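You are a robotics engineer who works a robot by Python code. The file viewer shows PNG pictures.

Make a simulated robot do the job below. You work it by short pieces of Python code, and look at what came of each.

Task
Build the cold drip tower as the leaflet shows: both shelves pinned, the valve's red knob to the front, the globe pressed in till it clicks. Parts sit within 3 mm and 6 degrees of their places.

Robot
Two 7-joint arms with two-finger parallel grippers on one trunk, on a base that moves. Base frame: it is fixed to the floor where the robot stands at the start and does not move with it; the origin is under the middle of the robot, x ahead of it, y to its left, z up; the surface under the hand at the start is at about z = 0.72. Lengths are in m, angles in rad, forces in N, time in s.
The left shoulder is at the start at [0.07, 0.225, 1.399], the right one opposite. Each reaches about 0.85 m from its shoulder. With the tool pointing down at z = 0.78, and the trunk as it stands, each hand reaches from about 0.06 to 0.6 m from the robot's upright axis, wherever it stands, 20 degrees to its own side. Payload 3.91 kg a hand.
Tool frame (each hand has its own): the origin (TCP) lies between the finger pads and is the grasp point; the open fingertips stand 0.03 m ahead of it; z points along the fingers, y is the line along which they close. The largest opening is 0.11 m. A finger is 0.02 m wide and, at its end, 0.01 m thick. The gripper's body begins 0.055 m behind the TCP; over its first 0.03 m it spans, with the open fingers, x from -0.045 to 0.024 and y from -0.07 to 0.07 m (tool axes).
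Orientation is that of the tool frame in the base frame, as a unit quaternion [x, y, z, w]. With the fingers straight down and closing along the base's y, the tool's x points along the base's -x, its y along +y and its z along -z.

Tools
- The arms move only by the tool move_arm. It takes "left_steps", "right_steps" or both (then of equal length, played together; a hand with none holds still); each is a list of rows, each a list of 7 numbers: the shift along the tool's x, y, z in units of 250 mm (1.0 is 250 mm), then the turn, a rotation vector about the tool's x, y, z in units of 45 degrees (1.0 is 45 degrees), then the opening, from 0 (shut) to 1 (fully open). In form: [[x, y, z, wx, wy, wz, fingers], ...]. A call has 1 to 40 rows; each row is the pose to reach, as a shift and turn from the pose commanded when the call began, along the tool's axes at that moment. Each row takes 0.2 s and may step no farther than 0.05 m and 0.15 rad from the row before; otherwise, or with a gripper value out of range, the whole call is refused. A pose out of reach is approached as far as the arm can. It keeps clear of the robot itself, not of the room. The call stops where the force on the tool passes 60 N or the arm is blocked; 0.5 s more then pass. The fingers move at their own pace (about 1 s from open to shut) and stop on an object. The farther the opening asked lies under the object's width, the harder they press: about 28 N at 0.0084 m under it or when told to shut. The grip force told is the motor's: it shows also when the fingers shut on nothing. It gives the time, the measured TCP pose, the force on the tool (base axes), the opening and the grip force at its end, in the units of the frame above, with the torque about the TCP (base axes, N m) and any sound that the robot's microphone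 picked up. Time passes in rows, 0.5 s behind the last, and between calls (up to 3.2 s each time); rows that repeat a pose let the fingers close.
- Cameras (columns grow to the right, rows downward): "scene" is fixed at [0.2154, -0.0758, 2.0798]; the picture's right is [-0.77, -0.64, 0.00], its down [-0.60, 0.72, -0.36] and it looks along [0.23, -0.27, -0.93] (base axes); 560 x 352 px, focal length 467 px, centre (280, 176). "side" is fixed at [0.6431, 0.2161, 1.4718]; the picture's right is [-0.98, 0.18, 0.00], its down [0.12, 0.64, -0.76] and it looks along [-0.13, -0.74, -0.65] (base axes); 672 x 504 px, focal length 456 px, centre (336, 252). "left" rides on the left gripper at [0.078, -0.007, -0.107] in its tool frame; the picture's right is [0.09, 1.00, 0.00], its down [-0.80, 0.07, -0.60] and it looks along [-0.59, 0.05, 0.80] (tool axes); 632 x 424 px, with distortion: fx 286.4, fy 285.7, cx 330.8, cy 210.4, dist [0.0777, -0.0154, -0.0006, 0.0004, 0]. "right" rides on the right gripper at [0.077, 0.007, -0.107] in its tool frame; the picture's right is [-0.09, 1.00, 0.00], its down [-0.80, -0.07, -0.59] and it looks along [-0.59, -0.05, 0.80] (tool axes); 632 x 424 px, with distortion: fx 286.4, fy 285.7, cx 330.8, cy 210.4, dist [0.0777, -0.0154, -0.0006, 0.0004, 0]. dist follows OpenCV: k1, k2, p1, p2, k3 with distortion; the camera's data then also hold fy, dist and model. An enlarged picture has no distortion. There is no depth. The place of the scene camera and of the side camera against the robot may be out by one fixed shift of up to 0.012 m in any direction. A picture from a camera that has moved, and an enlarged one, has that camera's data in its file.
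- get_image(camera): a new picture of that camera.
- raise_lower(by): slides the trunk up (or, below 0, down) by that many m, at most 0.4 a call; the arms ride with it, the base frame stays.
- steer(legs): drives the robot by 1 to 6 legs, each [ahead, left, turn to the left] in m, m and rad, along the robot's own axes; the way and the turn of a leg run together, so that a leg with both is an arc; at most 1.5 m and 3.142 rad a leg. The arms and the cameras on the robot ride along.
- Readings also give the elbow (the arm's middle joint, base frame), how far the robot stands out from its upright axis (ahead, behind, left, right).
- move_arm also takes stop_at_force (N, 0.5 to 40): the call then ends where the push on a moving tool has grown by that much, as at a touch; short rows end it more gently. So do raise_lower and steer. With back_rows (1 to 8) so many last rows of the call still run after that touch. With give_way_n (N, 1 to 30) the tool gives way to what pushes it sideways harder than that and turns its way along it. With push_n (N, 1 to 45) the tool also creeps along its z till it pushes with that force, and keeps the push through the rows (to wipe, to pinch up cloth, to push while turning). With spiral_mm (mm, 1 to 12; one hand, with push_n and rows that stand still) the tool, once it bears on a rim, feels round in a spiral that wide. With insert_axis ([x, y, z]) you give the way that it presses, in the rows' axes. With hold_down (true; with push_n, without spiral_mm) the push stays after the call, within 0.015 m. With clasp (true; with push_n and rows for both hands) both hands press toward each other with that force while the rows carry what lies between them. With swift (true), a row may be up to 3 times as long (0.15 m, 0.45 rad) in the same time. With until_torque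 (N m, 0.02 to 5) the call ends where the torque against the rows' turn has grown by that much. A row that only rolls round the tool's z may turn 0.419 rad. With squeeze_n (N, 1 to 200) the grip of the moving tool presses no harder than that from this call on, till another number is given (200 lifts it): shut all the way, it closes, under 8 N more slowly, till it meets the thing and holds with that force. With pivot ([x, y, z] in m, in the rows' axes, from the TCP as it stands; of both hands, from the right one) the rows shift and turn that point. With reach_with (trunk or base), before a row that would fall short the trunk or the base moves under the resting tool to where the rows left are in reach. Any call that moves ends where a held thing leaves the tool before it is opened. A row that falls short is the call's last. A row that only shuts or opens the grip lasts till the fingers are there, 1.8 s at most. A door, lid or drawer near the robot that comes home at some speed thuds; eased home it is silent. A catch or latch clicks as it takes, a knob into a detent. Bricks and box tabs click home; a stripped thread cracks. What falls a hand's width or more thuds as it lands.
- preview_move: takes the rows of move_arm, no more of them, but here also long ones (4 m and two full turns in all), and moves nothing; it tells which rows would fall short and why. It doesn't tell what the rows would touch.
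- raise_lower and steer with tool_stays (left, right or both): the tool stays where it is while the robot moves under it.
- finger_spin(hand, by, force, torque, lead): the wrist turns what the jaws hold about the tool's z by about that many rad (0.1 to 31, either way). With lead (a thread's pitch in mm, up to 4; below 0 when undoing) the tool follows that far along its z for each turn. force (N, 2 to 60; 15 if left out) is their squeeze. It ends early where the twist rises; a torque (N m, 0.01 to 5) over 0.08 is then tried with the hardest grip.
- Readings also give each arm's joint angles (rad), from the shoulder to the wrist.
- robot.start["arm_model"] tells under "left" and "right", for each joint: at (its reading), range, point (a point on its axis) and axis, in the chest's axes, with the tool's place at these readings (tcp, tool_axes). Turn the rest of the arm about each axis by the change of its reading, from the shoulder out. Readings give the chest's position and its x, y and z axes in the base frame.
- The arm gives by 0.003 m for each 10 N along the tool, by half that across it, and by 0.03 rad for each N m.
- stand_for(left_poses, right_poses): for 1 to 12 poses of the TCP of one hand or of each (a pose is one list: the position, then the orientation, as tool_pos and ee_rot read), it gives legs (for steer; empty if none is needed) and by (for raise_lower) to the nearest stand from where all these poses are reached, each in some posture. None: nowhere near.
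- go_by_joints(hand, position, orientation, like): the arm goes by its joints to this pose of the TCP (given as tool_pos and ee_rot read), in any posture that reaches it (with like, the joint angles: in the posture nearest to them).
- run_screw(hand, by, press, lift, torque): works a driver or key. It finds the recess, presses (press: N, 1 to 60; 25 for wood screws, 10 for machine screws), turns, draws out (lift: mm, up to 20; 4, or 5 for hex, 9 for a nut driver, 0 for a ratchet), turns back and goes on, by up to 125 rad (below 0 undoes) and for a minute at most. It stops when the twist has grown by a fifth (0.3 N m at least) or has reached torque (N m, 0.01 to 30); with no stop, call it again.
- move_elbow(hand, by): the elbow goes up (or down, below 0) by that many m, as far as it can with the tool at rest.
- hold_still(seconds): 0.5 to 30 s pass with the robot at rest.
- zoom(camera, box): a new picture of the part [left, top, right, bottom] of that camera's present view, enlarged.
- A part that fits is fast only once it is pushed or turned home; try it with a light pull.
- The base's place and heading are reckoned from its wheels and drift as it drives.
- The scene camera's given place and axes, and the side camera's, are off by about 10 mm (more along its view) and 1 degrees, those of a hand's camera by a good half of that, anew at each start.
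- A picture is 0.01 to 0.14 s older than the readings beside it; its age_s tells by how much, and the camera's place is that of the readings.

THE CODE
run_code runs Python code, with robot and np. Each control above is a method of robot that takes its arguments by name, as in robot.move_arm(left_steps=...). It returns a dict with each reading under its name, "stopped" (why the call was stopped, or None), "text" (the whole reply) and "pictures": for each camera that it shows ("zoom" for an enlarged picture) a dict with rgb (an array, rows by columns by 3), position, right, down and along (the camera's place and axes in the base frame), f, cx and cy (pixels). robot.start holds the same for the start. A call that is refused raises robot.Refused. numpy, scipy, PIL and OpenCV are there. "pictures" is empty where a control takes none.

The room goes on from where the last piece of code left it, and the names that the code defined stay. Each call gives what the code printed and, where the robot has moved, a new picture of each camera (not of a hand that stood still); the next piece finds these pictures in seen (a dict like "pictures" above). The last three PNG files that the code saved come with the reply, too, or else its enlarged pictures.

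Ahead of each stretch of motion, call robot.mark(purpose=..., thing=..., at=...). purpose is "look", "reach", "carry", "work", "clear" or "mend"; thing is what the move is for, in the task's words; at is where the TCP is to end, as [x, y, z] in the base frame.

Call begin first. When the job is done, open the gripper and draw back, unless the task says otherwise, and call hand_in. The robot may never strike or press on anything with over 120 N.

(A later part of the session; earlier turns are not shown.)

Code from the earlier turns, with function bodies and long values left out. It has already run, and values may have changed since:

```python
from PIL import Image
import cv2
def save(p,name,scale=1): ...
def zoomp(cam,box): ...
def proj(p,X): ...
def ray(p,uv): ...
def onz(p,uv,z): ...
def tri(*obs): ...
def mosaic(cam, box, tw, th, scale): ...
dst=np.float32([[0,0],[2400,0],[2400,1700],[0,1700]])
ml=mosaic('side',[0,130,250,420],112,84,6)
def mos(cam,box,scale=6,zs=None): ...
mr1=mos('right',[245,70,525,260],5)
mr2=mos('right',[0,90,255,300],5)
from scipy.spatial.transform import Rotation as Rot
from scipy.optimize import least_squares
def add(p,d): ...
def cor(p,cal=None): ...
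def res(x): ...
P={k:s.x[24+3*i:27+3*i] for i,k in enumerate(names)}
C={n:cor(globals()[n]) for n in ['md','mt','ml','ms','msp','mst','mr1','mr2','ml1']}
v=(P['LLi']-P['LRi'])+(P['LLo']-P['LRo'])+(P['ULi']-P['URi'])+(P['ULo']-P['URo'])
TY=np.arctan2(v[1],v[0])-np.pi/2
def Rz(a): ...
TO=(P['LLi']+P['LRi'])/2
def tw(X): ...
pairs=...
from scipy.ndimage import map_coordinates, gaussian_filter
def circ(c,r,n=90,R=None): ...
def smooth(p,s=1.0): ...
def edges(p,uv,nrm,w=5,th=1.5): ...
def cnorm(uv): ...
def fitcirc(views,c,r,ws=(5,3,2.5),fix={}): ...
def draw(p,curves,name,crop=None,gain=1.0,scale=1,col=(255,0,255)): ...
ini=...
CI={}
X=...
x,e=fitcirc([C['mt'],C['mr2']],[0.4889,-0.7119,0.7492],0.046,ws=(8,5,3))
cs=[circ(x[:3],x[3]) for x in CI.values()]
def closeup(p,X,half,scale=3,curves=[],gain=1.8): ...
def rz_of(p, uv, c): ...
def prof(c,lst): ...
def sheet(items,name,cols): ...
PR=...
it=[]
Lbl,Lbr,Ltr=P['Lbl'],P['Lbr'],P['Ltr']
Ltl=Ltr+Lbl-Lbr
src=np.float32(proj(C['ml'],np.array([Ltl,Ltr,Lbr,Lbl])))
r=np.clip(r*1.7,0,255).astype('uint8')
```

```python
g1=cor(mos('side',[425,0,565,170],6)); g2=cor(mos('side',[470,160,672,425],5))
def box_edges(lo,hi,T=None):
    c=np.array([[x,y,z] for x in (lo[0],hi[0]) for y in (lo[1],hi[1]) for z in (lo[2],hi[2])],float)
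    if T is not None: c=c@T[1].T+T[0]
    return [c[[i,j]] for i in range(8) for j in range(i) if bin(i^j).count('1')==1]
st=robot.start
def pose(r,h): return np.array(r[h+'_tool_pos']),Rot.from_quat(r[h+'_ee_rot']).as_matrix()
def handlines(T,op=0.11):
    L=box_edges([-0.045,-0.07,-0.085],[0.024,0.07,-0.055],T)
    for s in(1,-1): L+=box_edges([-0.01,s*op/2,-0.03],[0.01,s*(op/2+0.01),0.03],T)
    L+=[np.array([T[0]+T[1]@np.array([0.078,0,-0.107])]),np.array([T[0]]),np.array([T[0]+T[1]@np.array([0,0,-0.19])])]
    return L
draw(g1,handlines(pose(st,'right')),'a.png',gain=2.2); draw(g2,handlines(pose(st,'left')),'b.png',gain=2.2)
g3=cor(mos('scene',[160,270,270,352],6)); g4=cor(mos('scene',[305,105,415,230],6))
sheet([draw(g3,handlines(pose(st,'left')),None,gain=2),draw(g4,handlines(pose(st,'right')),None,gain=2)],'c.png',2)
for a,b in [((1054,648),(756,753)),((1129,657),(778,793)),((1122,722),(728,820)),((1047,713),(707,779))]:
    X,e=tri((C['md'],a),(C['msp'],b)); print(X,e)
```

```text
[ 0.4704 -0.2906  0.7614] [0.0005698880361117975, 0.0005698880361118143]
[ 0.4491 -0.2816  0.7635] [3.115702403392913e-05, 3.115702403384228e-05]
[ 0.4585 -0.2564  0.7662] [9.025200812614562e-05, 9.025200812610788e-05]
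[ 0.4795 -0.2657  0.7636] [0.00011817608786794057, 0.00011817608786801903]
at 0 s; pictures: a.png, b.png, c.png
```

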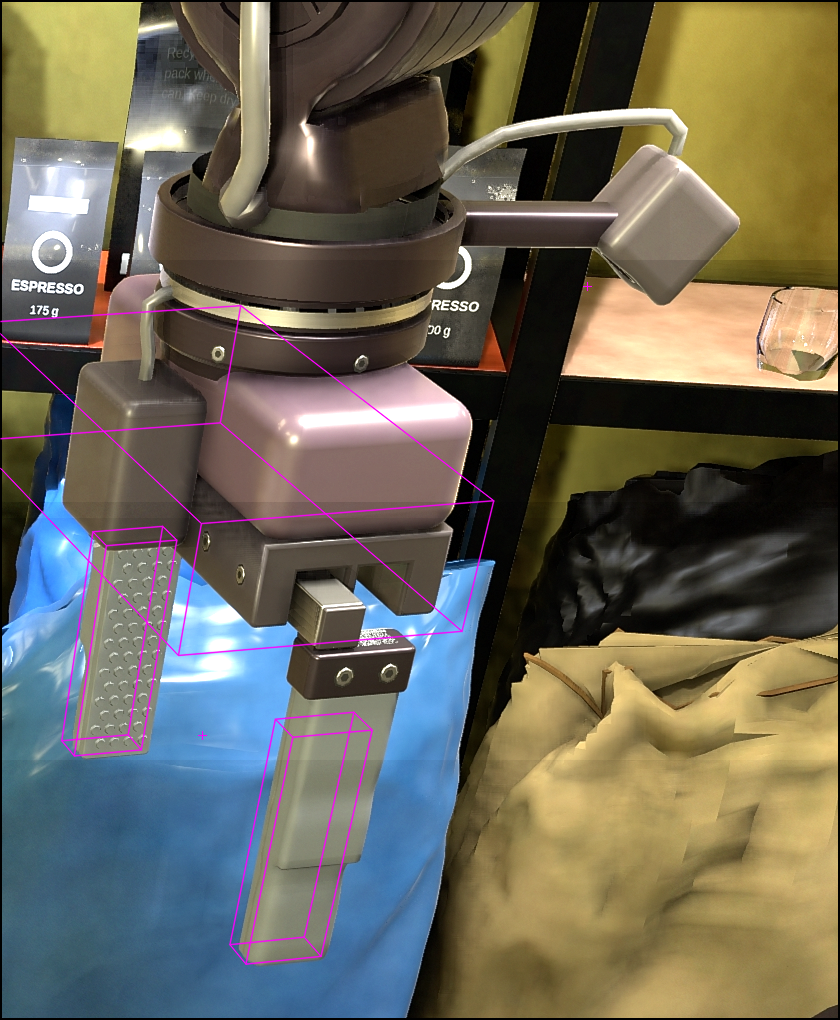

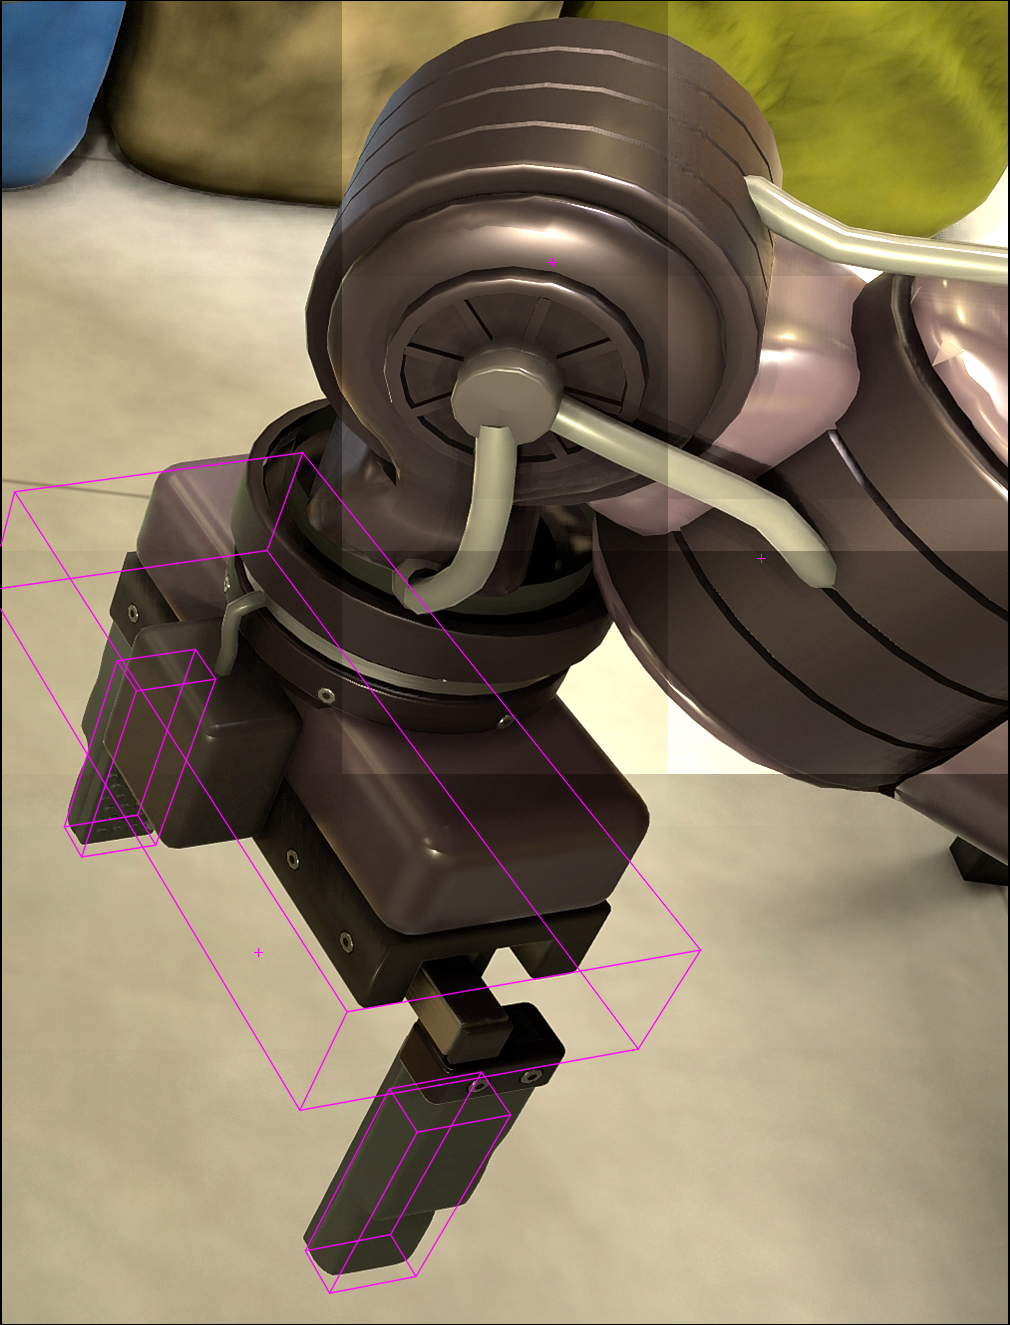

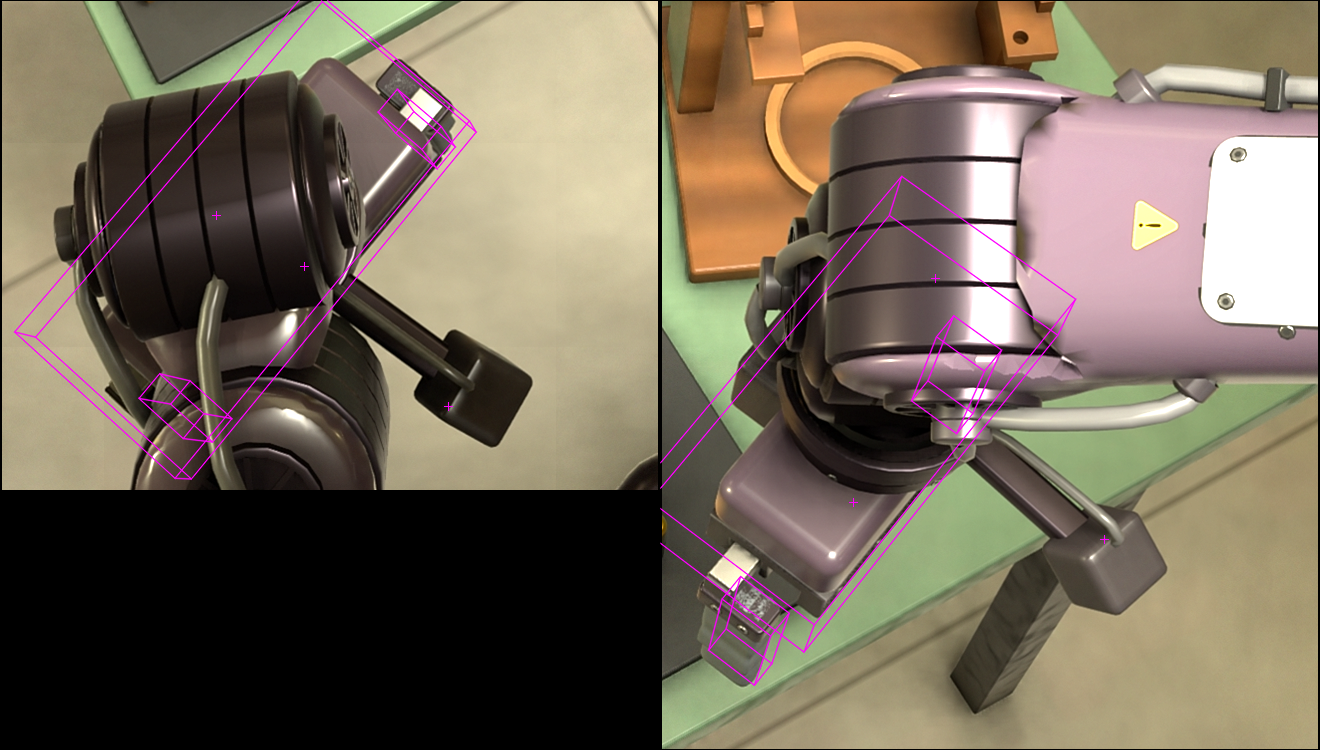

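```python
AM=robot.start['arm_model']
def rod(a,t):
    K=np.array([[0,-a[2],a[1]],[a[2],0,-a[0]],[-a[1],a[0],0]]); return np.eye(3)+np.sin(t)*K+(1-np.cos(t))*K@K
for h in AM:
    for k in ['at','range','point','axis','tcp','tool_axes']: AM[h][k]=np.array(AM[h][k],float)
    AM[h]['axis']/=np.linalg.norm(AM[h]['axis'],axis=1,keepdims=True)
def fk(q,h='right'):
    m=AM[h]; R=np.eye(3); t=np.zeros(3); pts=[];ax=[]
    for i in range(7):
        pts.append(R@m['point'][i]+t); ax.append(R@m['axis'][i])
        Ri=rod(m['axis'][i],q[i]-m['at'][i]); t=t+R@(m['point'][i]-Ri@m['point'][i]); R=R@Ri
    return R@m['tcp']+t,R@m['tool_axes'].T,np.array(pts),np.array(ax)
def ik(p,R,q0,h='right',it=60,center=0.3):
    q=np.array(q0,float); lo,hi=AM[h]['range'].T; mid=(lo+hi)/2; hw=(hi-lo)/2
    for n in range(it):
        x,Rx,pts,ax=fk(q,h)
        e=np.concatenate([p-x,0.3*Rot.from_matrix(R@Rx.T).as_rotvec()])
        J=np.vstack([np.cross(ax,x-pts).T,0.3*ax.T])
        Ji=J.T@np.linalg.inv(J@J.T+1e-4*np.eye(6))
        g=-((q-mid)/hw)**5/hw*center*(n<it-10)
        dq=Ji@e+(np.eye(7)-Ji@J)@g
        dq*=min(1,0.3/(np.abs(dq).max()+1e-9)); q=np.clip(q+dq,lo,hi)
    return q,np.linalg.norm(e),np.minimum(q-lo,hi-q)
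def ori(yaw,pitch):
    y,t=np.radians(yaw),np.radians(pitch)
    z=np.array([np.sin(t)*np.cos(y),np.sin(t)*np.sin(y),-np.cos(t)]); yy=np.array([-np.sin(y),np.cos(y),0])
    return np.stack([np.cross(yy,z),yy,z],1)
def wt(u,v,z): return TO+Rz(TY)@np.array([u,v,z])
ty=np.degrees(TY)
def gp(X,yaw,pitch,back): 
    R=ori(yaw,pitch); return np.array(X)-back*R[:,2],R
poses=dict(
 carG=gp([.732,-.2417,.824],-5,60,.015),carP=gp(wt(.04,0,.835),ty,60,.015),carE=gp(wt(-.08,0,.86),ty,60,.015),
 funG=gp([.62,-.552,.762],-50,40,.018),funP=gp(wt(.04,0,.859),ty,40,.018),
 shAG=gp([.464,-.273,.754],-21,40,.025),shAE=gp(wt(-.12,0,.90),ty,40,.025),shAP=gp(wt(-.016,0,.894),ty,40,.025),
 pinG=gp([.432,-.4617,.772],-35,40,.026),pinP=gp(wt(.01,-.056,.91),ty,40,.026),
 chG=gp([.71,-.3327,.797],-15,55,.01),chP=gp(wt(.04,0,.94),ty,55,.01),
 fiG=gp([.558,-.514,.795],0,0,.025),fiU=gp(wt(.04,0,1.05),ty+90,0,.025),fiP=gp(wt(.04,0,.962),ty+90,0,.025),
 siG=gp([.4846,-.4856,.75],0,0,.025),
 shBG=gp([.518,-.136,.754],-21,40,.025),shBE=gp(wt(-.12,0,1.04),ty,40,.025),pin2P=gp(wt(.01,-.056,1.08),ty,40,.026),
 vaG=gp([.5706,-.431,.79],-21,25,.02),vaP=gp(wt(.04,0,1.09),ty,25,.02),
 glG=gp([.659,-.461,.838],-21,20,.02),glP=gp(wt(.04,0,1.19),ty,20,.02),
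 liG=gp([.6046,-.344,.763],-21,25,.025),liP=gp(wt(.04,0,1.21),ty,25,.025))
seeds=[[0.3,0.5,0,1.5,0,0.8,1.5],[0.3,1.3,-0.3,1.5,-1,0.8,1.5],[0.3,0.3,0,1.5,0,-0.8,1.5]]
def evalstand(bx,by,hd,cz,verbose=False):
    out={}
    for k,(p,R) in poses.items():
        Rb=Rz(np.radians(hd)); pp=Rb.T@(p-np.array([bx,by,cz])); RR=Rb.T@R
        best=None
        for s in seeds[:2]:
            q,e,m=ik(pp,RR,s,it=40); sc=min(m.min(),m[3]-0.3) if e<0.002 else -e*10
            if best is None or sc>best[0]: best=(sc,q,fk(q)[2][3]+[0,0,cz])
        out[k]=best[0]
        if verbose: print(k,round(best[0],2),np.round(best[1],2),np.round(best[2],2))
    return out
o=evalstand(0.08,-0.08,0,1.28,True)
```

```text
carG 0.83 [ 0.42  0.43 -0.96  1.3   0.41 -0.63  0.81] [ 0.19 -0.33  1.03]
carP 0.64 [-0.51  0.61  0.28  1.57  0.22 -0.49  0.89] [-0.04 -0.4   1.06]
carE 0.24 [-0.78  0.26  0.39  1.98  0.31 -0.48  0.61] [-0.12 -0.31  1.06]
funG 0.9 [ 0.22  0.78 -0.57  1.31 -0.14 -0.97  1.61] [ 0.13 -0.43  1.07]
funP 0.59 [-0.53  0.84  0.47  1.63 -0.51 -0.73  1.42] [-0.02 -0.45  1.11]
shAG 0.37 [-0.08  0.64 -1.08  1.85  0.98 -0.98  0.65] [ 0.06 -0.39  1.03]
shAE -0.04 [-0.75  0.14  0.77  2.25 -0.53 -0.95  1.  ] [-0.12 -0.28  1.05]
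shAP 0.29 [-0.6   0.56  0.71  1.92 -0.66 -0.9   1.3 ] [-0.06 -0.39  1.07]
pinG 0.22 [-0.65  0.82 -0.3   1.99  0.48 -0.88  1.02] [-0.04 -0.44  1.1 ]
pinP 0.4 [-0.56  0.56  0.88  1.81 -0.82 -0.81  1.25] [-0.05 -0.39  1.07]
chG 0.92 [ 0.36  0.53 -0.88  1.3   0.35 -0.7   0.94] [ 0.17 -0.36  1.04]
chP 0.38 [-0.56  0.61  0.61  1.84 -0.2  -0.77  1.01] [-0.05 -0.4   1.07]
fiG 0.25 [ 0.95  1.01 -1.28  1.17 -1.22 -0.19  1.65] [ 0.21 -0.47  1.18]
fiU 0.39 [-0.51  2.18 -0.14  1.25 -1.03  0.72  0.8 ] [ 0.17 -0.47  1.42]
fiP 0.42 [-0.73  2.08 -0.02  1.23 -0.88  0.61  0.87] [ 0.18 -0.48  1.38]
siG 0.33 [ 0.53  1.1  -0.97  1.42 -1.13 -0.35  1.68] [ 0.15 -0.48  1.16]
shBG 0.65 [ 0.51  0.37 -1.63  1.55  0.81 -1.36  1.16] [ 0.21 -0.31  1.03]
shBE -0.24 [-1.04  0.78  1.29  2.45 -1.43 -0.69  2.33] [-0.1  -0.45  1.18]
pin2P 0.07 [-0.88  1.    1.33  1.94 -1.39 -0.59  2.  ] [-0.04 -0.48  1.18]
vaG 0.56 [ 0.16  0.91 -0.5   1.66 -0.78 -0.84  1.78] [ 0.11 -0.45  1.1 ]
vaP -0.37 [-0.82  1.43  1.15  1.59 -1.47 -0.36  2.2 ] [ 0.05 -0.52  1.26]
glG 0.38 [ 0.68  0.85 -0.75  1.28 -1.09 -0.68  1.88] [ 0.21 -0.44  1.13]
glP 0.08 [ 0.16  2.04 -0.12  1.48 -1.38  0.24  2.29] [ 0.07 -0.49  1.42]
liG 0.68 [ 0.31  0.69 -0.67  1.54 -0.68 -1.    1.72] [ 0.16 -0.4   1.06]
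liP -1.35 [ 0.19  1.72  0.36  1.45 -1.47 -0.19  2.22] [ 0.08 -0.52  1.33]
at 0 s; pictures: none, as the robot has not moved
```

```python
import time
seeds=[[0.1,0.5,-0.3,1.5,0,-1.0,1.3],[0.3,1.3,-0.3,1.5,-1,-0.3,1.8]]
t0=time.time()
print(' '*26,' '.join('%5s'%k for k in poses))
for bx,by,hd in [(0.0,0,0),(0.05,-0.05,0),(0.10,-0.05,0),(0.10,-0.12,0),(0.10,-0.08,-20),(0.14,-0.05,-20)]:
    for cz in [1.33,1.40]:
        o=evalstand(bx,by,hd,cz); print('%5.2f %5.2f %4d %5.2f    '%(bx,by,hd,cz),' '.join('%5.2f'%v for v in o.values()))
print(time.time()-t0)
```

```text
carG  carP  carE  funG  funP  shAG  shAE  shAP  pinG  pinP   chG   chP   fiG   fiU   fiP   siG  shBG  shBE pin2P   vaG   vaP   glG   glP   liG   liP
 0.00  0.00    0  1.33      0.35  0.56  0.72 -0.21  0.62  0.63  0.41  0.83  0.63  0.91  0.23  0.93  0.03  0.04 -0.03  0.28  0.86  0.19  0.67  0.77  0.44  0.18  0.15  0.67  0.16
 0.00  0.00    0  1.40     -0.20 -0.13  0.87 -0.49  0.27  0.94  0.59  0.86  0.92  0.74 -0.34  0.70 -0.34 -0.12 -0.30 -0.05  0.66  0.29  0.72  0.45  0.54 -0.14  0.29  0.27  0.29
 0.05 -0.05    0  1.33      0.65  0.89  0.54  0.57  0.89  0.56  0.19  0.54  0.47  0.65  0.61  0.64  0.42 -0.60  0.01  0.38  0.80 -0.06  0.36  0.83  0.46  0.68 -0.09  0.93  0.37
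 0.05 -0.05    0  1.40      0.12  0.54  0.74 -0.10  0.75  0.86  0.39  0.72  0.76  0.80 -0.02  0.85  0.11 -0.07  0.01  0.40  0.63  0.05  0.43  0.80  0.52  0.41  0.10  0.65  0.42
 0.10 -0.05    0  1.33      0.87  0.83  0.50  0.80  0.75  0.49  0.12  0.44  0.40  0.56  0.84  0.54  0.29 -0.48  0.05  0.42  0.72 -0.13  0.26  0.65  0.55  0.68  0.39  0.76  0.38
 0.10 -0.05    0  1.40      0.49  0.67  0.61  0.41  0.89  0.75  0.33  0.62  0.68  0.71  0.43  0.75  0.40  0.02  0.18  0.56  0.68 -0.02  0.37  0.90  0.59  0.70  0.45  0.86  0.46
 0.10 -0.12    0  1.33      0.75  0.71  0.37  0.91  0.55  0.45 -0.02  0.25  0.37  0.33  0.81  0.35  0.34 -0.65  0.07  0.40  0.64 -0.34  0.06  0.59  0.32  0.75  0.35  0.75  0.33
 0.10 -0.12    0  1.40      0.38  0.86  0.47  0.55  0.77  0.62  0.20  0.45  0.65  0.50  0.39  0.56  0.48  0.03  0.22  0.57  0.49 -0.20  0.18  0.83  0.36  0.82  0.39  0.86  0.31
 0.10 -0.08  -20  1.33      0.40  0.93  0.51  0.48  0.84  0.66  0.16  0.50  0.50  0.58  0.42  0.61  0.39  0.00  0.02  0.46  0.47 -0.10  0.35  0.90  0.22  0.59  0.02  0.71  0.01
 0.10 -0.08  -20  1.40     -0.14  0.58  0.78 -0.09  0.80  0.73  0.36  0.69  0.79  0.75 -0.15  0.81  0.09  0.01  0.07  0.37  0.31  0.01  0.44  0.73  0.41  0.27  0.08  0.50  0.10
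 0.14 -0.05  -20  1.33      0.57  0.93  0.50  0.65  0.83  0.55  0.15  0.49  0.45  0.59  0.66  0.59  0.42  0.00  0.04  0.37  0.59 -0.11  0.35  0.78  0.21  0.68 -0.06  0.85 -0.10
 0.14 -0.05  -20  1.40      0.21  0.61  0.77  0.13  0.82  0.83  0.35  0.68  0.73  0.76  0.12  0.80  0.21  0.03  0.07  0.50  0.46  0.01  0.39  0.85  0.40  0.50  0.07  0.70  0.09
25.446978330612183
at 0 s; pictures: none, as the robot has not moved
```

```python
def solve_at(p,R,stand=(0.10,-0.05,1.40),seedl=None):
    res=[]
    for s in (seedl or seeds+[[0.5,0.3,-0.3,1.5,0,-1.6,1.3]]):
        q,e,m=ik(p-np.array(stand),R,s,it=80,center=0.15); res.append((round(float(e),4),round(float(m.min()),2),np.round(q,2),np.round(fk(q)[2][3]+stand,2)))
    return res
for k,(p,R) in dict(fiU=gp(wt(.04,0,1.05),ty,0,.025),fiP=gp(wt(.04,0,.962),ty,0,.025),fiU90=gp(wt(.04,0,1.05),ty+90,0,.025),fiUm=gp(wt(.04,0,1.05),ty-90,0,.025),fiG=gp([.558,-.514,.795],0,0,.025),shBE20=gp(wt(-.11,0,1.04),ty,20,.025),shBE30=gp(wt(-.11,0,1.04),ty,30,.025),shBE40=gp(wt(-.11,0,1.04),ty,40,.025),glP=gp(wt(.04,0,1.19),ty,20,.02),glP0=gp(wt(.04,0,1.19),ty,0,.02),liP=gp(wt(.04,0,1.21),ty,30,.025),carG=poses['carG']).items():
    print(k)
    for r in solve_at(p,R): print('   ',*r)
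```

```text
fiU
    0.0 0.1 [ 0.51  0.49  1.01  1.17 -0.64 -1.91  0.33] [ 0.3  -0.43  1.18]
    0.0 0.03 [ 1.26  1.35 -1.39  0.87 -1.43  0.03  1.89] [ 0.25 -0.56  1.38]
    0.0 0.12 [ 0.46  0.49  0.92  1.22 -0.31 -1.89  0.09] [ 0.29 -0.43  1.18]
fiP
    0.0 0.4 [ 0.42  0.59  0.94  0.88 -0.95 -1.61  0.68] [ 0.28 -0.45  1.19]
    0.0 0.14 [ 0.82  1.18 -0.93  0.65 -1.33 -0.11  1.73] [ 0.27 -0.54  1.32]
    0.0 0.35 [ 0.39  0.5   0.93  1.03 -0.47 -1.66  0.25] [ 0.27 -0.43  1.17]
fiU90
    0.0 0.01 [ 1.17  1.34 -1.27  0.86 -1.45 -0.01  0.3 ] [ 0.25 -0.56  1.37]
    0.0 0.04 [ 1.3   1.35 -1.46  0.88 -1.42  0.05  0.32] [ 0.25 -0.56  1.38]
    0.0 0.1 [ 0.51  0.49  1.    1.18 -0.62 -1.91 -1.25] [ 0.3  -0.43  1.18]
fiUm
    0.0 0.12 [ 0.43  0.5   0.86  1.24 -0.09 -1.88  1.49] [ 0.28 -0.43  1.17]
    0.0 0.09 [ 0.53  0.49  1.03  1.15 -0.73 -1.92  1.97] [ 0.31 -0.43  1.19]
    0.0 0.12 [ 0.4   0.52  0.76  1.23  0.21 -1.89  1.28] [ 0.28 -0.43  1.17]
fiG
    0.0 0.51 [ 0.36  0.55  0.02  0.74 -0.95 -0.93  0.62] [ 0.28 -0.43  1.17]
    0.0 0.43 [ 0.6   0.75 -0.8   0.68 -1.04 -0.38  1.13] [ 0.31 -0.47  1.22]
    0.0 0.78 [ 0.28  0.38  0.34  0.86 -0.69 -1.18  0.2 ] [ 0.26 -0.39  1.14]
shBE20
    0.0 0.23 [ 0.27 -0.17  1.36  2.09 -0.74 -1.73  0.11] [ 0.25 -0.24  1.11]
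    0.0 0.41 [ 0.48  2.07 -1.23  2.1  -0.57 -0.21  2.5 ] [ 0.11 -0.54  1.52]
    0.0 0.26 [ 0.08 -0.15  1.13  2.12 -0.13 -1.7  -0.24] [ 0.2  -0.25  1.1 ]
shBE30
    0.0 0.23 [-0.79  0.56  0.97  2.12 -1.23 -0.81  1.78] [ 0.   -0.45  1.22]
    0.0 0.32 [ 0.43  2.1  -1.32  2.19 -0.32 -0.43  2.45] [ 0.11 -0.54  1.53]
    0.0 0.12 [ 0.21 -0.28  1.39  2.17 -0.67 -1.49  0.03] [ 0.23 -0.21  1.11]
shBE40
    0.0 0.31 [-0.62  0.12  0.99  2.2  -0.87 -0.93  1.1 ] [ 0.   -0.33  1.15]
    0.0 0.27 [ 0.27  2.09 -1.38  2.24  0.05 -0.64  2.33] [ 0.14 -0.54  1.53]
    0.0 0.31 [-0.49  0.02  1.06  2.2  -0.92 -0.99  0.97] [ 0.04 -0.3   1.13]
glP
    0.0 0.05 [ 0.55  0.4   1.02  1.65 -0.47 -1.96  0.11] [ 0.32 -0.4   1.18]
    0.0 0.46 [ 0.23  2.   -0.55  1.57 -1.01  0.19  2.34] [ 0.16 -0.55  1.52]
    0.0 0.06 [ 0.47  0.42  0.94  1.67 -0.21 -1.94 -0.05] [ 0.3  -0.41  1.17]
glP0
    0.0593 0.0 [ 0.6   0.62  0.78  1.33 -0.1  -2.01 -0.07] [ 0.31 -0.46  1.22]
    0.0544 0.0 [ 2.37  1.27 -2.48  0.93 -1.47  0.25  1.92] [ 0.25 -0.55  1.46]
    0.0588 0.0 [ 0.59  0.63  0.76  1.33 -0.04 -2.01 -0.11] [ 0.31 -0.46  1.22]
liP
    0.0 0.13 [ 0.55  0.32  1.08  1.8  -0.56 -1.87  0.13] [ 0.32 -0.38  1.17]
    0.0 0.5 [ 0.56  2.04 -0.77  1.75 -0.96 -0.    2.36] [ 0.11 -0.55  1.51]
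    0.0 0.15 [ 0.46  0.35  0.99  1.82 -0.23 -1.85 -0.06] [ 0.3  -0.39  1.16]
carG
    0.0 0.7 [ 0.43  0.29 -1.08  0.82  0.47 -0.31  0.98] [ 0.3  -0.34  1.14]
    0.0 0.7 [ 0.43  0.3  -1.09  0.82  0.47 -0.31  0.99] [ 0.3  -0.34  1.14]
    0.0 0.73 [ 0.49  0.33 -1.25  0.82  0.48 -0.37  1.13] [ 0.31 -0.35  1.15]
at 0 s; pictures: none, as the robot has not moved
```

```python
mf=mos('right',[90,130,632,345],3,zs=4)
TR0=pose(st,'right')
def fingerlines(T,op):
    L=[]
    for s in(1,-1):
        q=np.array([[0.01,s*op/2,-0.04],[0.01,s*op/2,0.03],[-0.01,s*op/2,0.03],[-0.01,s*op/2,-0.04]]); L.append(q@T[1].T+T[0])
    return L
draw(cor(mf),fingerlines(TR0,0.11),'a.png',gain=2.5)
def totool(p,T):
    q=dict(p); q['position']=T[1].T@(p['position']-T[0])
    for k in['right','down','along']: q[k]=T[1].T@p[k]
    return q
def ony(p,uv,y):
    o,d=ray(p,uv); return o+d*(y-o[1])/d[1]
for nm,c in [('nominal',lambda x:x),('cal',cor)]:
    for p,uv,y in [(mr1,(1013,377),.055),(mr1,(988,535),.055),(mr2,(1100,360),-.055),(mr2,(1144,503),-.055)]:
        print(nm,ony(totool(c(p),TR0),uv,y)*1000)
print({k:v for k,v in totool(mf,TR0).items() if k!='rgb'})
for i in range(3):
    r=robot.get_image(camera='right'); print(r['pictures']['right']['position'], r.get('right_tool_pos'))
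print(r['text'])
```

```text
nominal [20.4783 55.     13.5971]
nominal [ 4.3119 55.     13.2674]
nominal [  1.2568 -55.      54.7185]
nominal [-20.135  -55.      54.9364]
cal [13.87   55.     16.2233]
cal [-3.5077 55.     15.8643]
cal [  3.4472 -55.      38.9313]
cal [-16.687  -55.      39.0468]
{'position': array([ 0.0788,  0.0074, -0.1058]), 'right': array([-0.0883,  0.9961,  0.0003]), 'down': array([-0.8006, -0.0708, -0.5949]), 'along': array([-0.5926, -0.0527,  0.8037]), 'f': 859.1999999999999, 'cx': np.float64(690.0), 'cy': np.float64(230.0), 'cam': 'right'}
[ 0.2432 -0.3915  1.2594] None
[ 0.2432 -0.3915  1.2594] None
[ 0.2432 -0.3915  1.2594] None
taken
at 0 s; pictures: a.png
```

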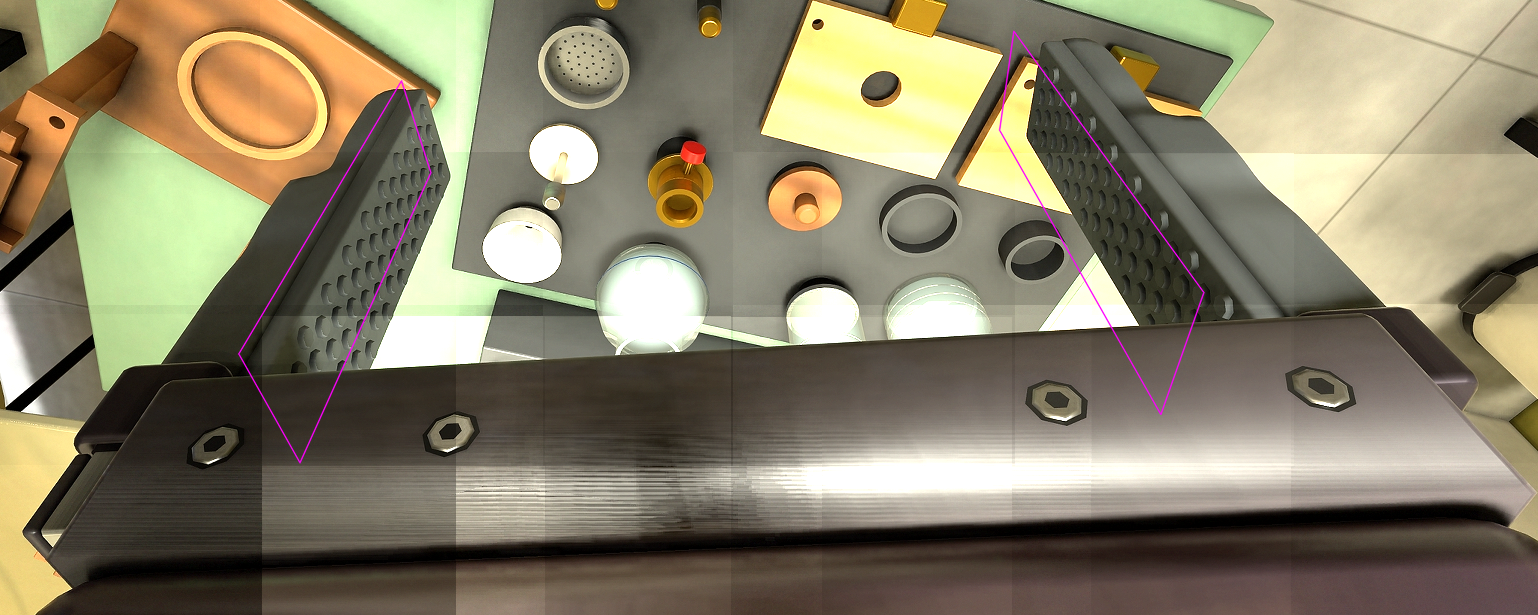

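```python
NOM=dict(position=np.array([0.077,0.007,-0.107]))
tt=totool(mf,TR0)
Rn=np.stack([tt['right'],tt['down'],tt['along']],1); U,_,Vt=np.linalg.svd(Rn); Rn=U@Vt
def intool(p,c):
    q=dict(p); q['position']=NOM['position']+Rn@c[:3]; q['right'],q['down'],q['along']=(Rn@Rot.from_rotvec(c[3:]).as_matrix()).T; return q
def linedist(p,A,B,uv):
    a,b=proj(p,np.array([A,B])); d=(b-a)/np.linalg.norm(b-a); e=np.array(uv)-a; return d[0]*e[1]-d[1]*e[0]
def fres(c,g):
    w,zt,sx,sz,y1,y2,ho=g
    r=[]
    a,b,m=intool(mr1,c),intool(mr2,c),intool(mf,c)
    r+=list((proj(a,[w,ho,zt])-(1012,376))/2); r+=list((proj(a,[-w,ho,zt])-(987,535))/2)
    r+=list((proj(b,[w,-ho,zt])-(1100,360))/2); r+=list((proj(b,[-w,-ho,zt])-(1145,503))/2)
    r+=[linedist(a,[-w,ho,zt],[-w,ho,-.02],(1172,846))/4,linedist(b,[-w,-ho,zt],[-w,-ho,-.02],(1013,823))/4]
    for y,uv in [(-y2,(215,446)),(-y1,(451,434)),(y1,(1056,402)),(y2,(1321,388))]: r+=list((proj(m,[sx,y,sz])-uv)/1.5)
    r+=[(w-0.01)/0.001,(zt-0.03)/0.0007,(ho-0.055)/0.0003,(sx-0.022)/0.003]
    return r
s=least_squares(lambda x:np.array(fres(x[:6],x[6:])+list(x[:3]/0.005)+list(x[3:6]/0.01)),np.r_[np.zeros(6),0.01,0.03,0.022,-0.062,0.022,0.04,0.055],x_scale=0.001)
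print(s.x, s.fun); print(np.sqrt(np.diag(np.linalg.inv(s.jac.T@s.jac))))
HE=s.x[:6]; FG=s.x[6:]
print(intool(mf,HE)['position'])
```

```text
[-0.0067  0.0012 -0.0022 -0.005  -0.004  -0.0064  0.0095  0.03    0.022  -0.0612  0.0253  0.0463  0.055 ] [ 0.3725  0.0982 -0.595  -0.9178  0.3196 -0.1993 -0.1812  1.2131  0.1373 -0.3492 -0.1057 -0.2038  0.1048 -0.3438  0.1208  0.1492 -0.0634  0.364
 -0.5006  0.07   -0.0665  0.0077 -1.3499  0.2371 -0.446  -0.4989 -0.3977 -0.638 ]
[0.0002 0.0011 0.001  0.0063 0.0015 0.0013 0.0001 0.0007 0.003  0.0028 0.0014 0.0025 0.0003]
[ 0.078   0.0003 -0.1095]
at 0 s; pictures: none, as the robot has not moved
```

```python
from scipy.spatial.transform import Slerp
from scipy.ndimage import uniform_filter1d
def path(start,wps,blend=0.5,dt=0.2):
    """start=(p,R,opening m); wps=[(p,R,opening,speed)] -> list of (p,R,opening) each dt, with rounded corners"""
    ts=[0.];ps=[np.array(start[0])];Rs=[start[1]];os=[start[2]]
    for p,R,o,v in wps:
        p=np.array(p,float); R=Rs[-1] if R is None else R; o=os[-1] if o is None else o
        a=Rot.from_matrix(Rs[-1].T@R).magnitude()
        ts.append(ts[-1]+max(np.linalg.norm(p-ps[-1])/v,a/0.6,0.02)); ps.append(p);Rs.append(R);os.append(o)
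    n=int(np.ceil((ts[-1]+blend)/dt-1e-9)); k=(n*dt-blend)/ts[-1]; ts=np.array(ts)*k
    sl=Slerp(ts,Rot.from_matrix(np.array(Rs))); ps=np.array(ps); out=[]
    for i in range(1,n+1):
        t=np.clip(i*dt-np.linspace(0,blend,21),0,ts[-1])
        out.append((np.array([np.interp(t,ts,ps[:,j]).mean() for j in range(3)]),sl(t).mean().as_matrix(),float(np.interp(t,ts,os).mean())))
    return out
def rows_of(start,pl):
    p0,R0=start[:2]
    return [[*map(float,R0.T@(p-p0)/0.25),*map(float,Rot.from_matrix(R0.T@R).as_rotvec()/(np.pi/4)),float(np.clip(o/0.11,0,1))] for p,R,o in pl]
TL=pose(st,'left')
pl=path((*TL,0.11),[([0.25,0.20,1.0],ori(0,20),None,0.2)])
rowsL=rows_of(TL,pl); print(len(rowsL))
print(robot.preview_move(left_steps=rowsL)['text'])
```

```text
10
every row is in reach
at 0 s; pictures: scene, side
```

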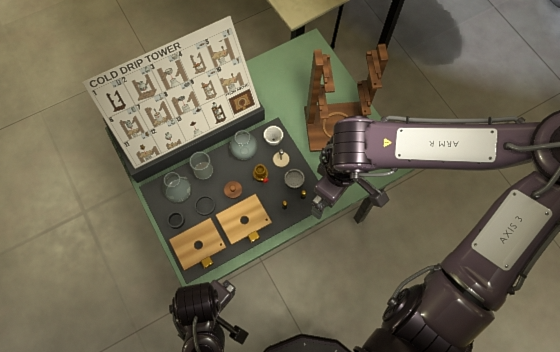

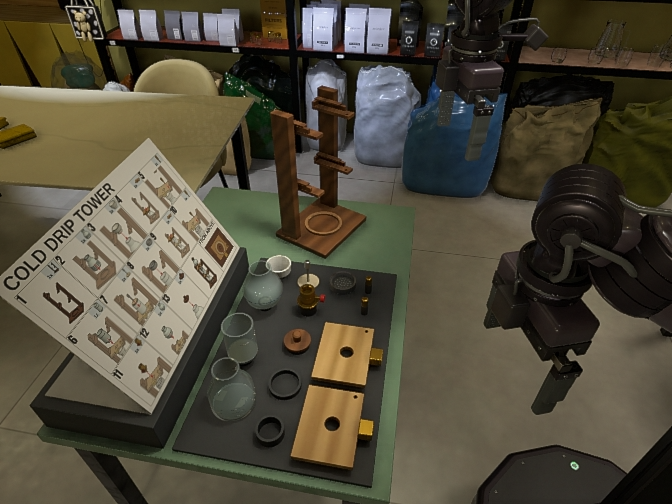

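```python
robot.mark(purpose='clear',thing='room for the right arm over the parts',at=[0.25,0.20,1.0])
r=robot.move_arm(left_steps=rowsL); print(r['text'])
robot.mark(purpose='reach',thing='carafe',at=[0.422,-0.449,1.153])
r=robot.steer(legs=[[0.10,-0.05,0.0]]); print(r['text'])
LAST=r
```

```text
time_s: 3.0
left_tool_pos: [0.2483, 0.1991, 0.9995]
left_ee_rot: [0.001, 0.985, -0.003, 0.174]
left_contact_force: [-0.6, 0.7, -0.9]
left_torque: [-0.01, 0.02, -0.02]
left_opening: 0.11
left_grip_force: 0.0
left_joint angles: [-0.951, 0.421, -0.25, 2.52, 0.335, -1.175, 0.155]
left_elbow: [-0.1455, 0.3416, 1.2221]
right_tool_pos: [0.3217, -0.3987, 1.1537]
right_ee_rot: [0.0, 1.0, 0.001, -0.001]
right_contact_force: [-0.7, -0.3, 0.6]
right_torque: [0.01, 0.01, -0.03]
right_opening: 0.11
right_grip_force: 0.1
right_joint angles: [0.094, 2.105, -0.328, 2.262, -1.065, 0.276, 2.218]
right_elbow: [0.0743, -0.4881, 1.5455]
left joints allow a turn about the tool's z of: [0.0, 0.0]
trunk travel left (down, up): [-0.892, 0.048]
robot x, y, heading: [0.0011, -0.0003, 0.004]
stands out: [0.374, 0.265, 0.411, 0.567]
chest position: [0.001, -0.0008, 1.396]
chest axes: [[1.0, 0.0001, -0.0012], [-0.0001, 1.0, 0.0009], [0.0012, -0.0009, 1.0]]
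time_s: 4.8
left_tool_pos: [0.3493, 0.1486, 1.0007]
left_ee_rot: [0.0, 0.985, -0.002, 0.174]
left_contact_force: [0.9, -0.3, -0.8]
left_torque: [-0.02, -0.04, 0.0]
left_opening: 0.11
left_grip_force: 0.0
left_joint angles: [-0.953, 0.421, -0.25, 2.52, 0.335, -1.173, 0.155]
left_elbow: [-0.0439, 0.2931, 1.2238]
right_tool_pos: [0.4261, -0.4482, 1.1538]
right_ee_rot: [0.0, 1.0, 0.002, -0.002]
right_contact_force: [0.1, 0.1, 0.2]
right_torque: [-0.01, -0.01, 0.0]
right_opening: 0.11
right_grip_force: 0.1
right_joint angles: [0.098, 2.105, -0.33, 2.264, -1.065, 0.278, 2.218]
right_elbow: [0.1787, -0.5386, 1.546]
trunk travel left (down, up): [-0.892, 0.048]
robot x, y, heading: [0.0995, -0.0514, 0.003]
stands out: [0.375, 0.265, 0.41, 0.568]
chest position: [0.1047, -0.0513, 1.3969]
chest axes: [[1.0, 0.0033, -0.0026], [-0.0033, 1.0, 0.0018], [0.0026, -0.0018, 1.0]]
at 5 s; pictures: scene, right, left, side
```

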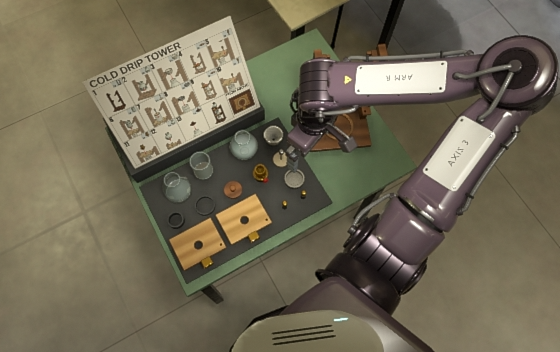

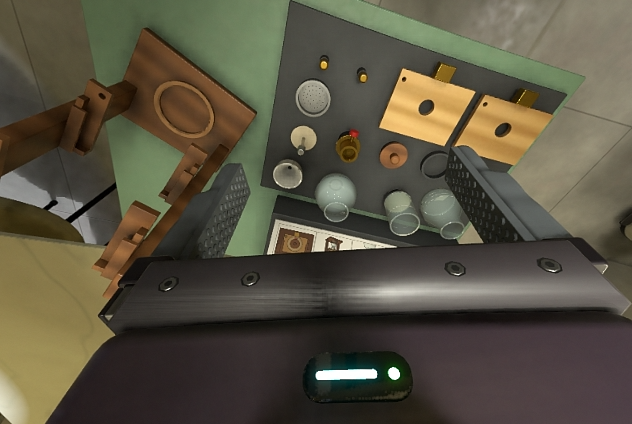

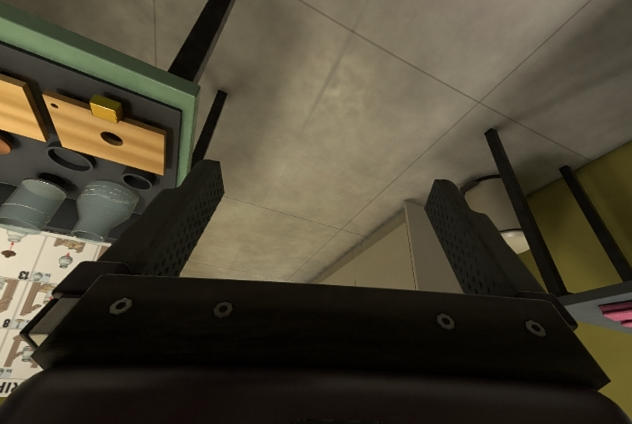

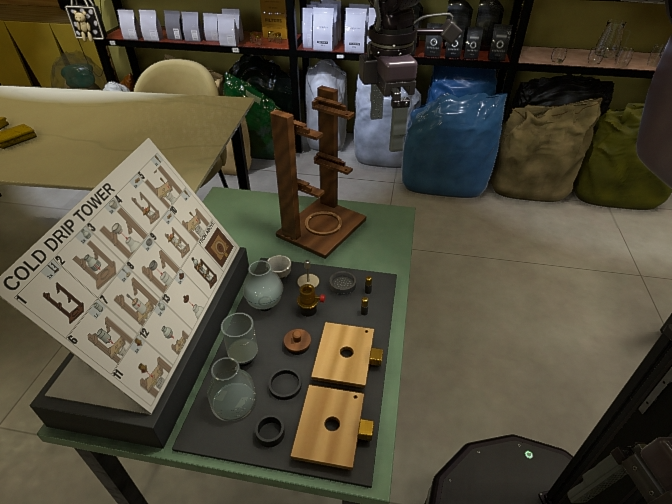

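```python
TR1=pose(LAST,'right')
n1=mos('right',[255,0,590,245],4,zs=5); save(n1,'a.png')
n2=mos('right',[0,20,260,300],4,zs=5); save(n2,'b.png')
print({k:v for k,v in totool(n1,TR1).items() if k!='rgb'}, n1['position'])
n3=mos('side',[355,50,435,160],6); save(n3,'c.png')
```

```text
{'position': array([ 0.0798,  0.006 , -0.105 ]), 'right': array([-0.0857,  0.9963,  0.0005]), 'down': array([-0.801 , -0.0685, -0.5947]), 'along': array([-0.5925, -0.0513,  0.804 ]), 'f': 1145.6, 'cx': np.float64(301.0), 'cy': np.float64(811.0), 'cam': 'right'} [ 0.3467 -0.4426  1.2591]
at 5 s; pictures: a.png, b.png, c.png
```

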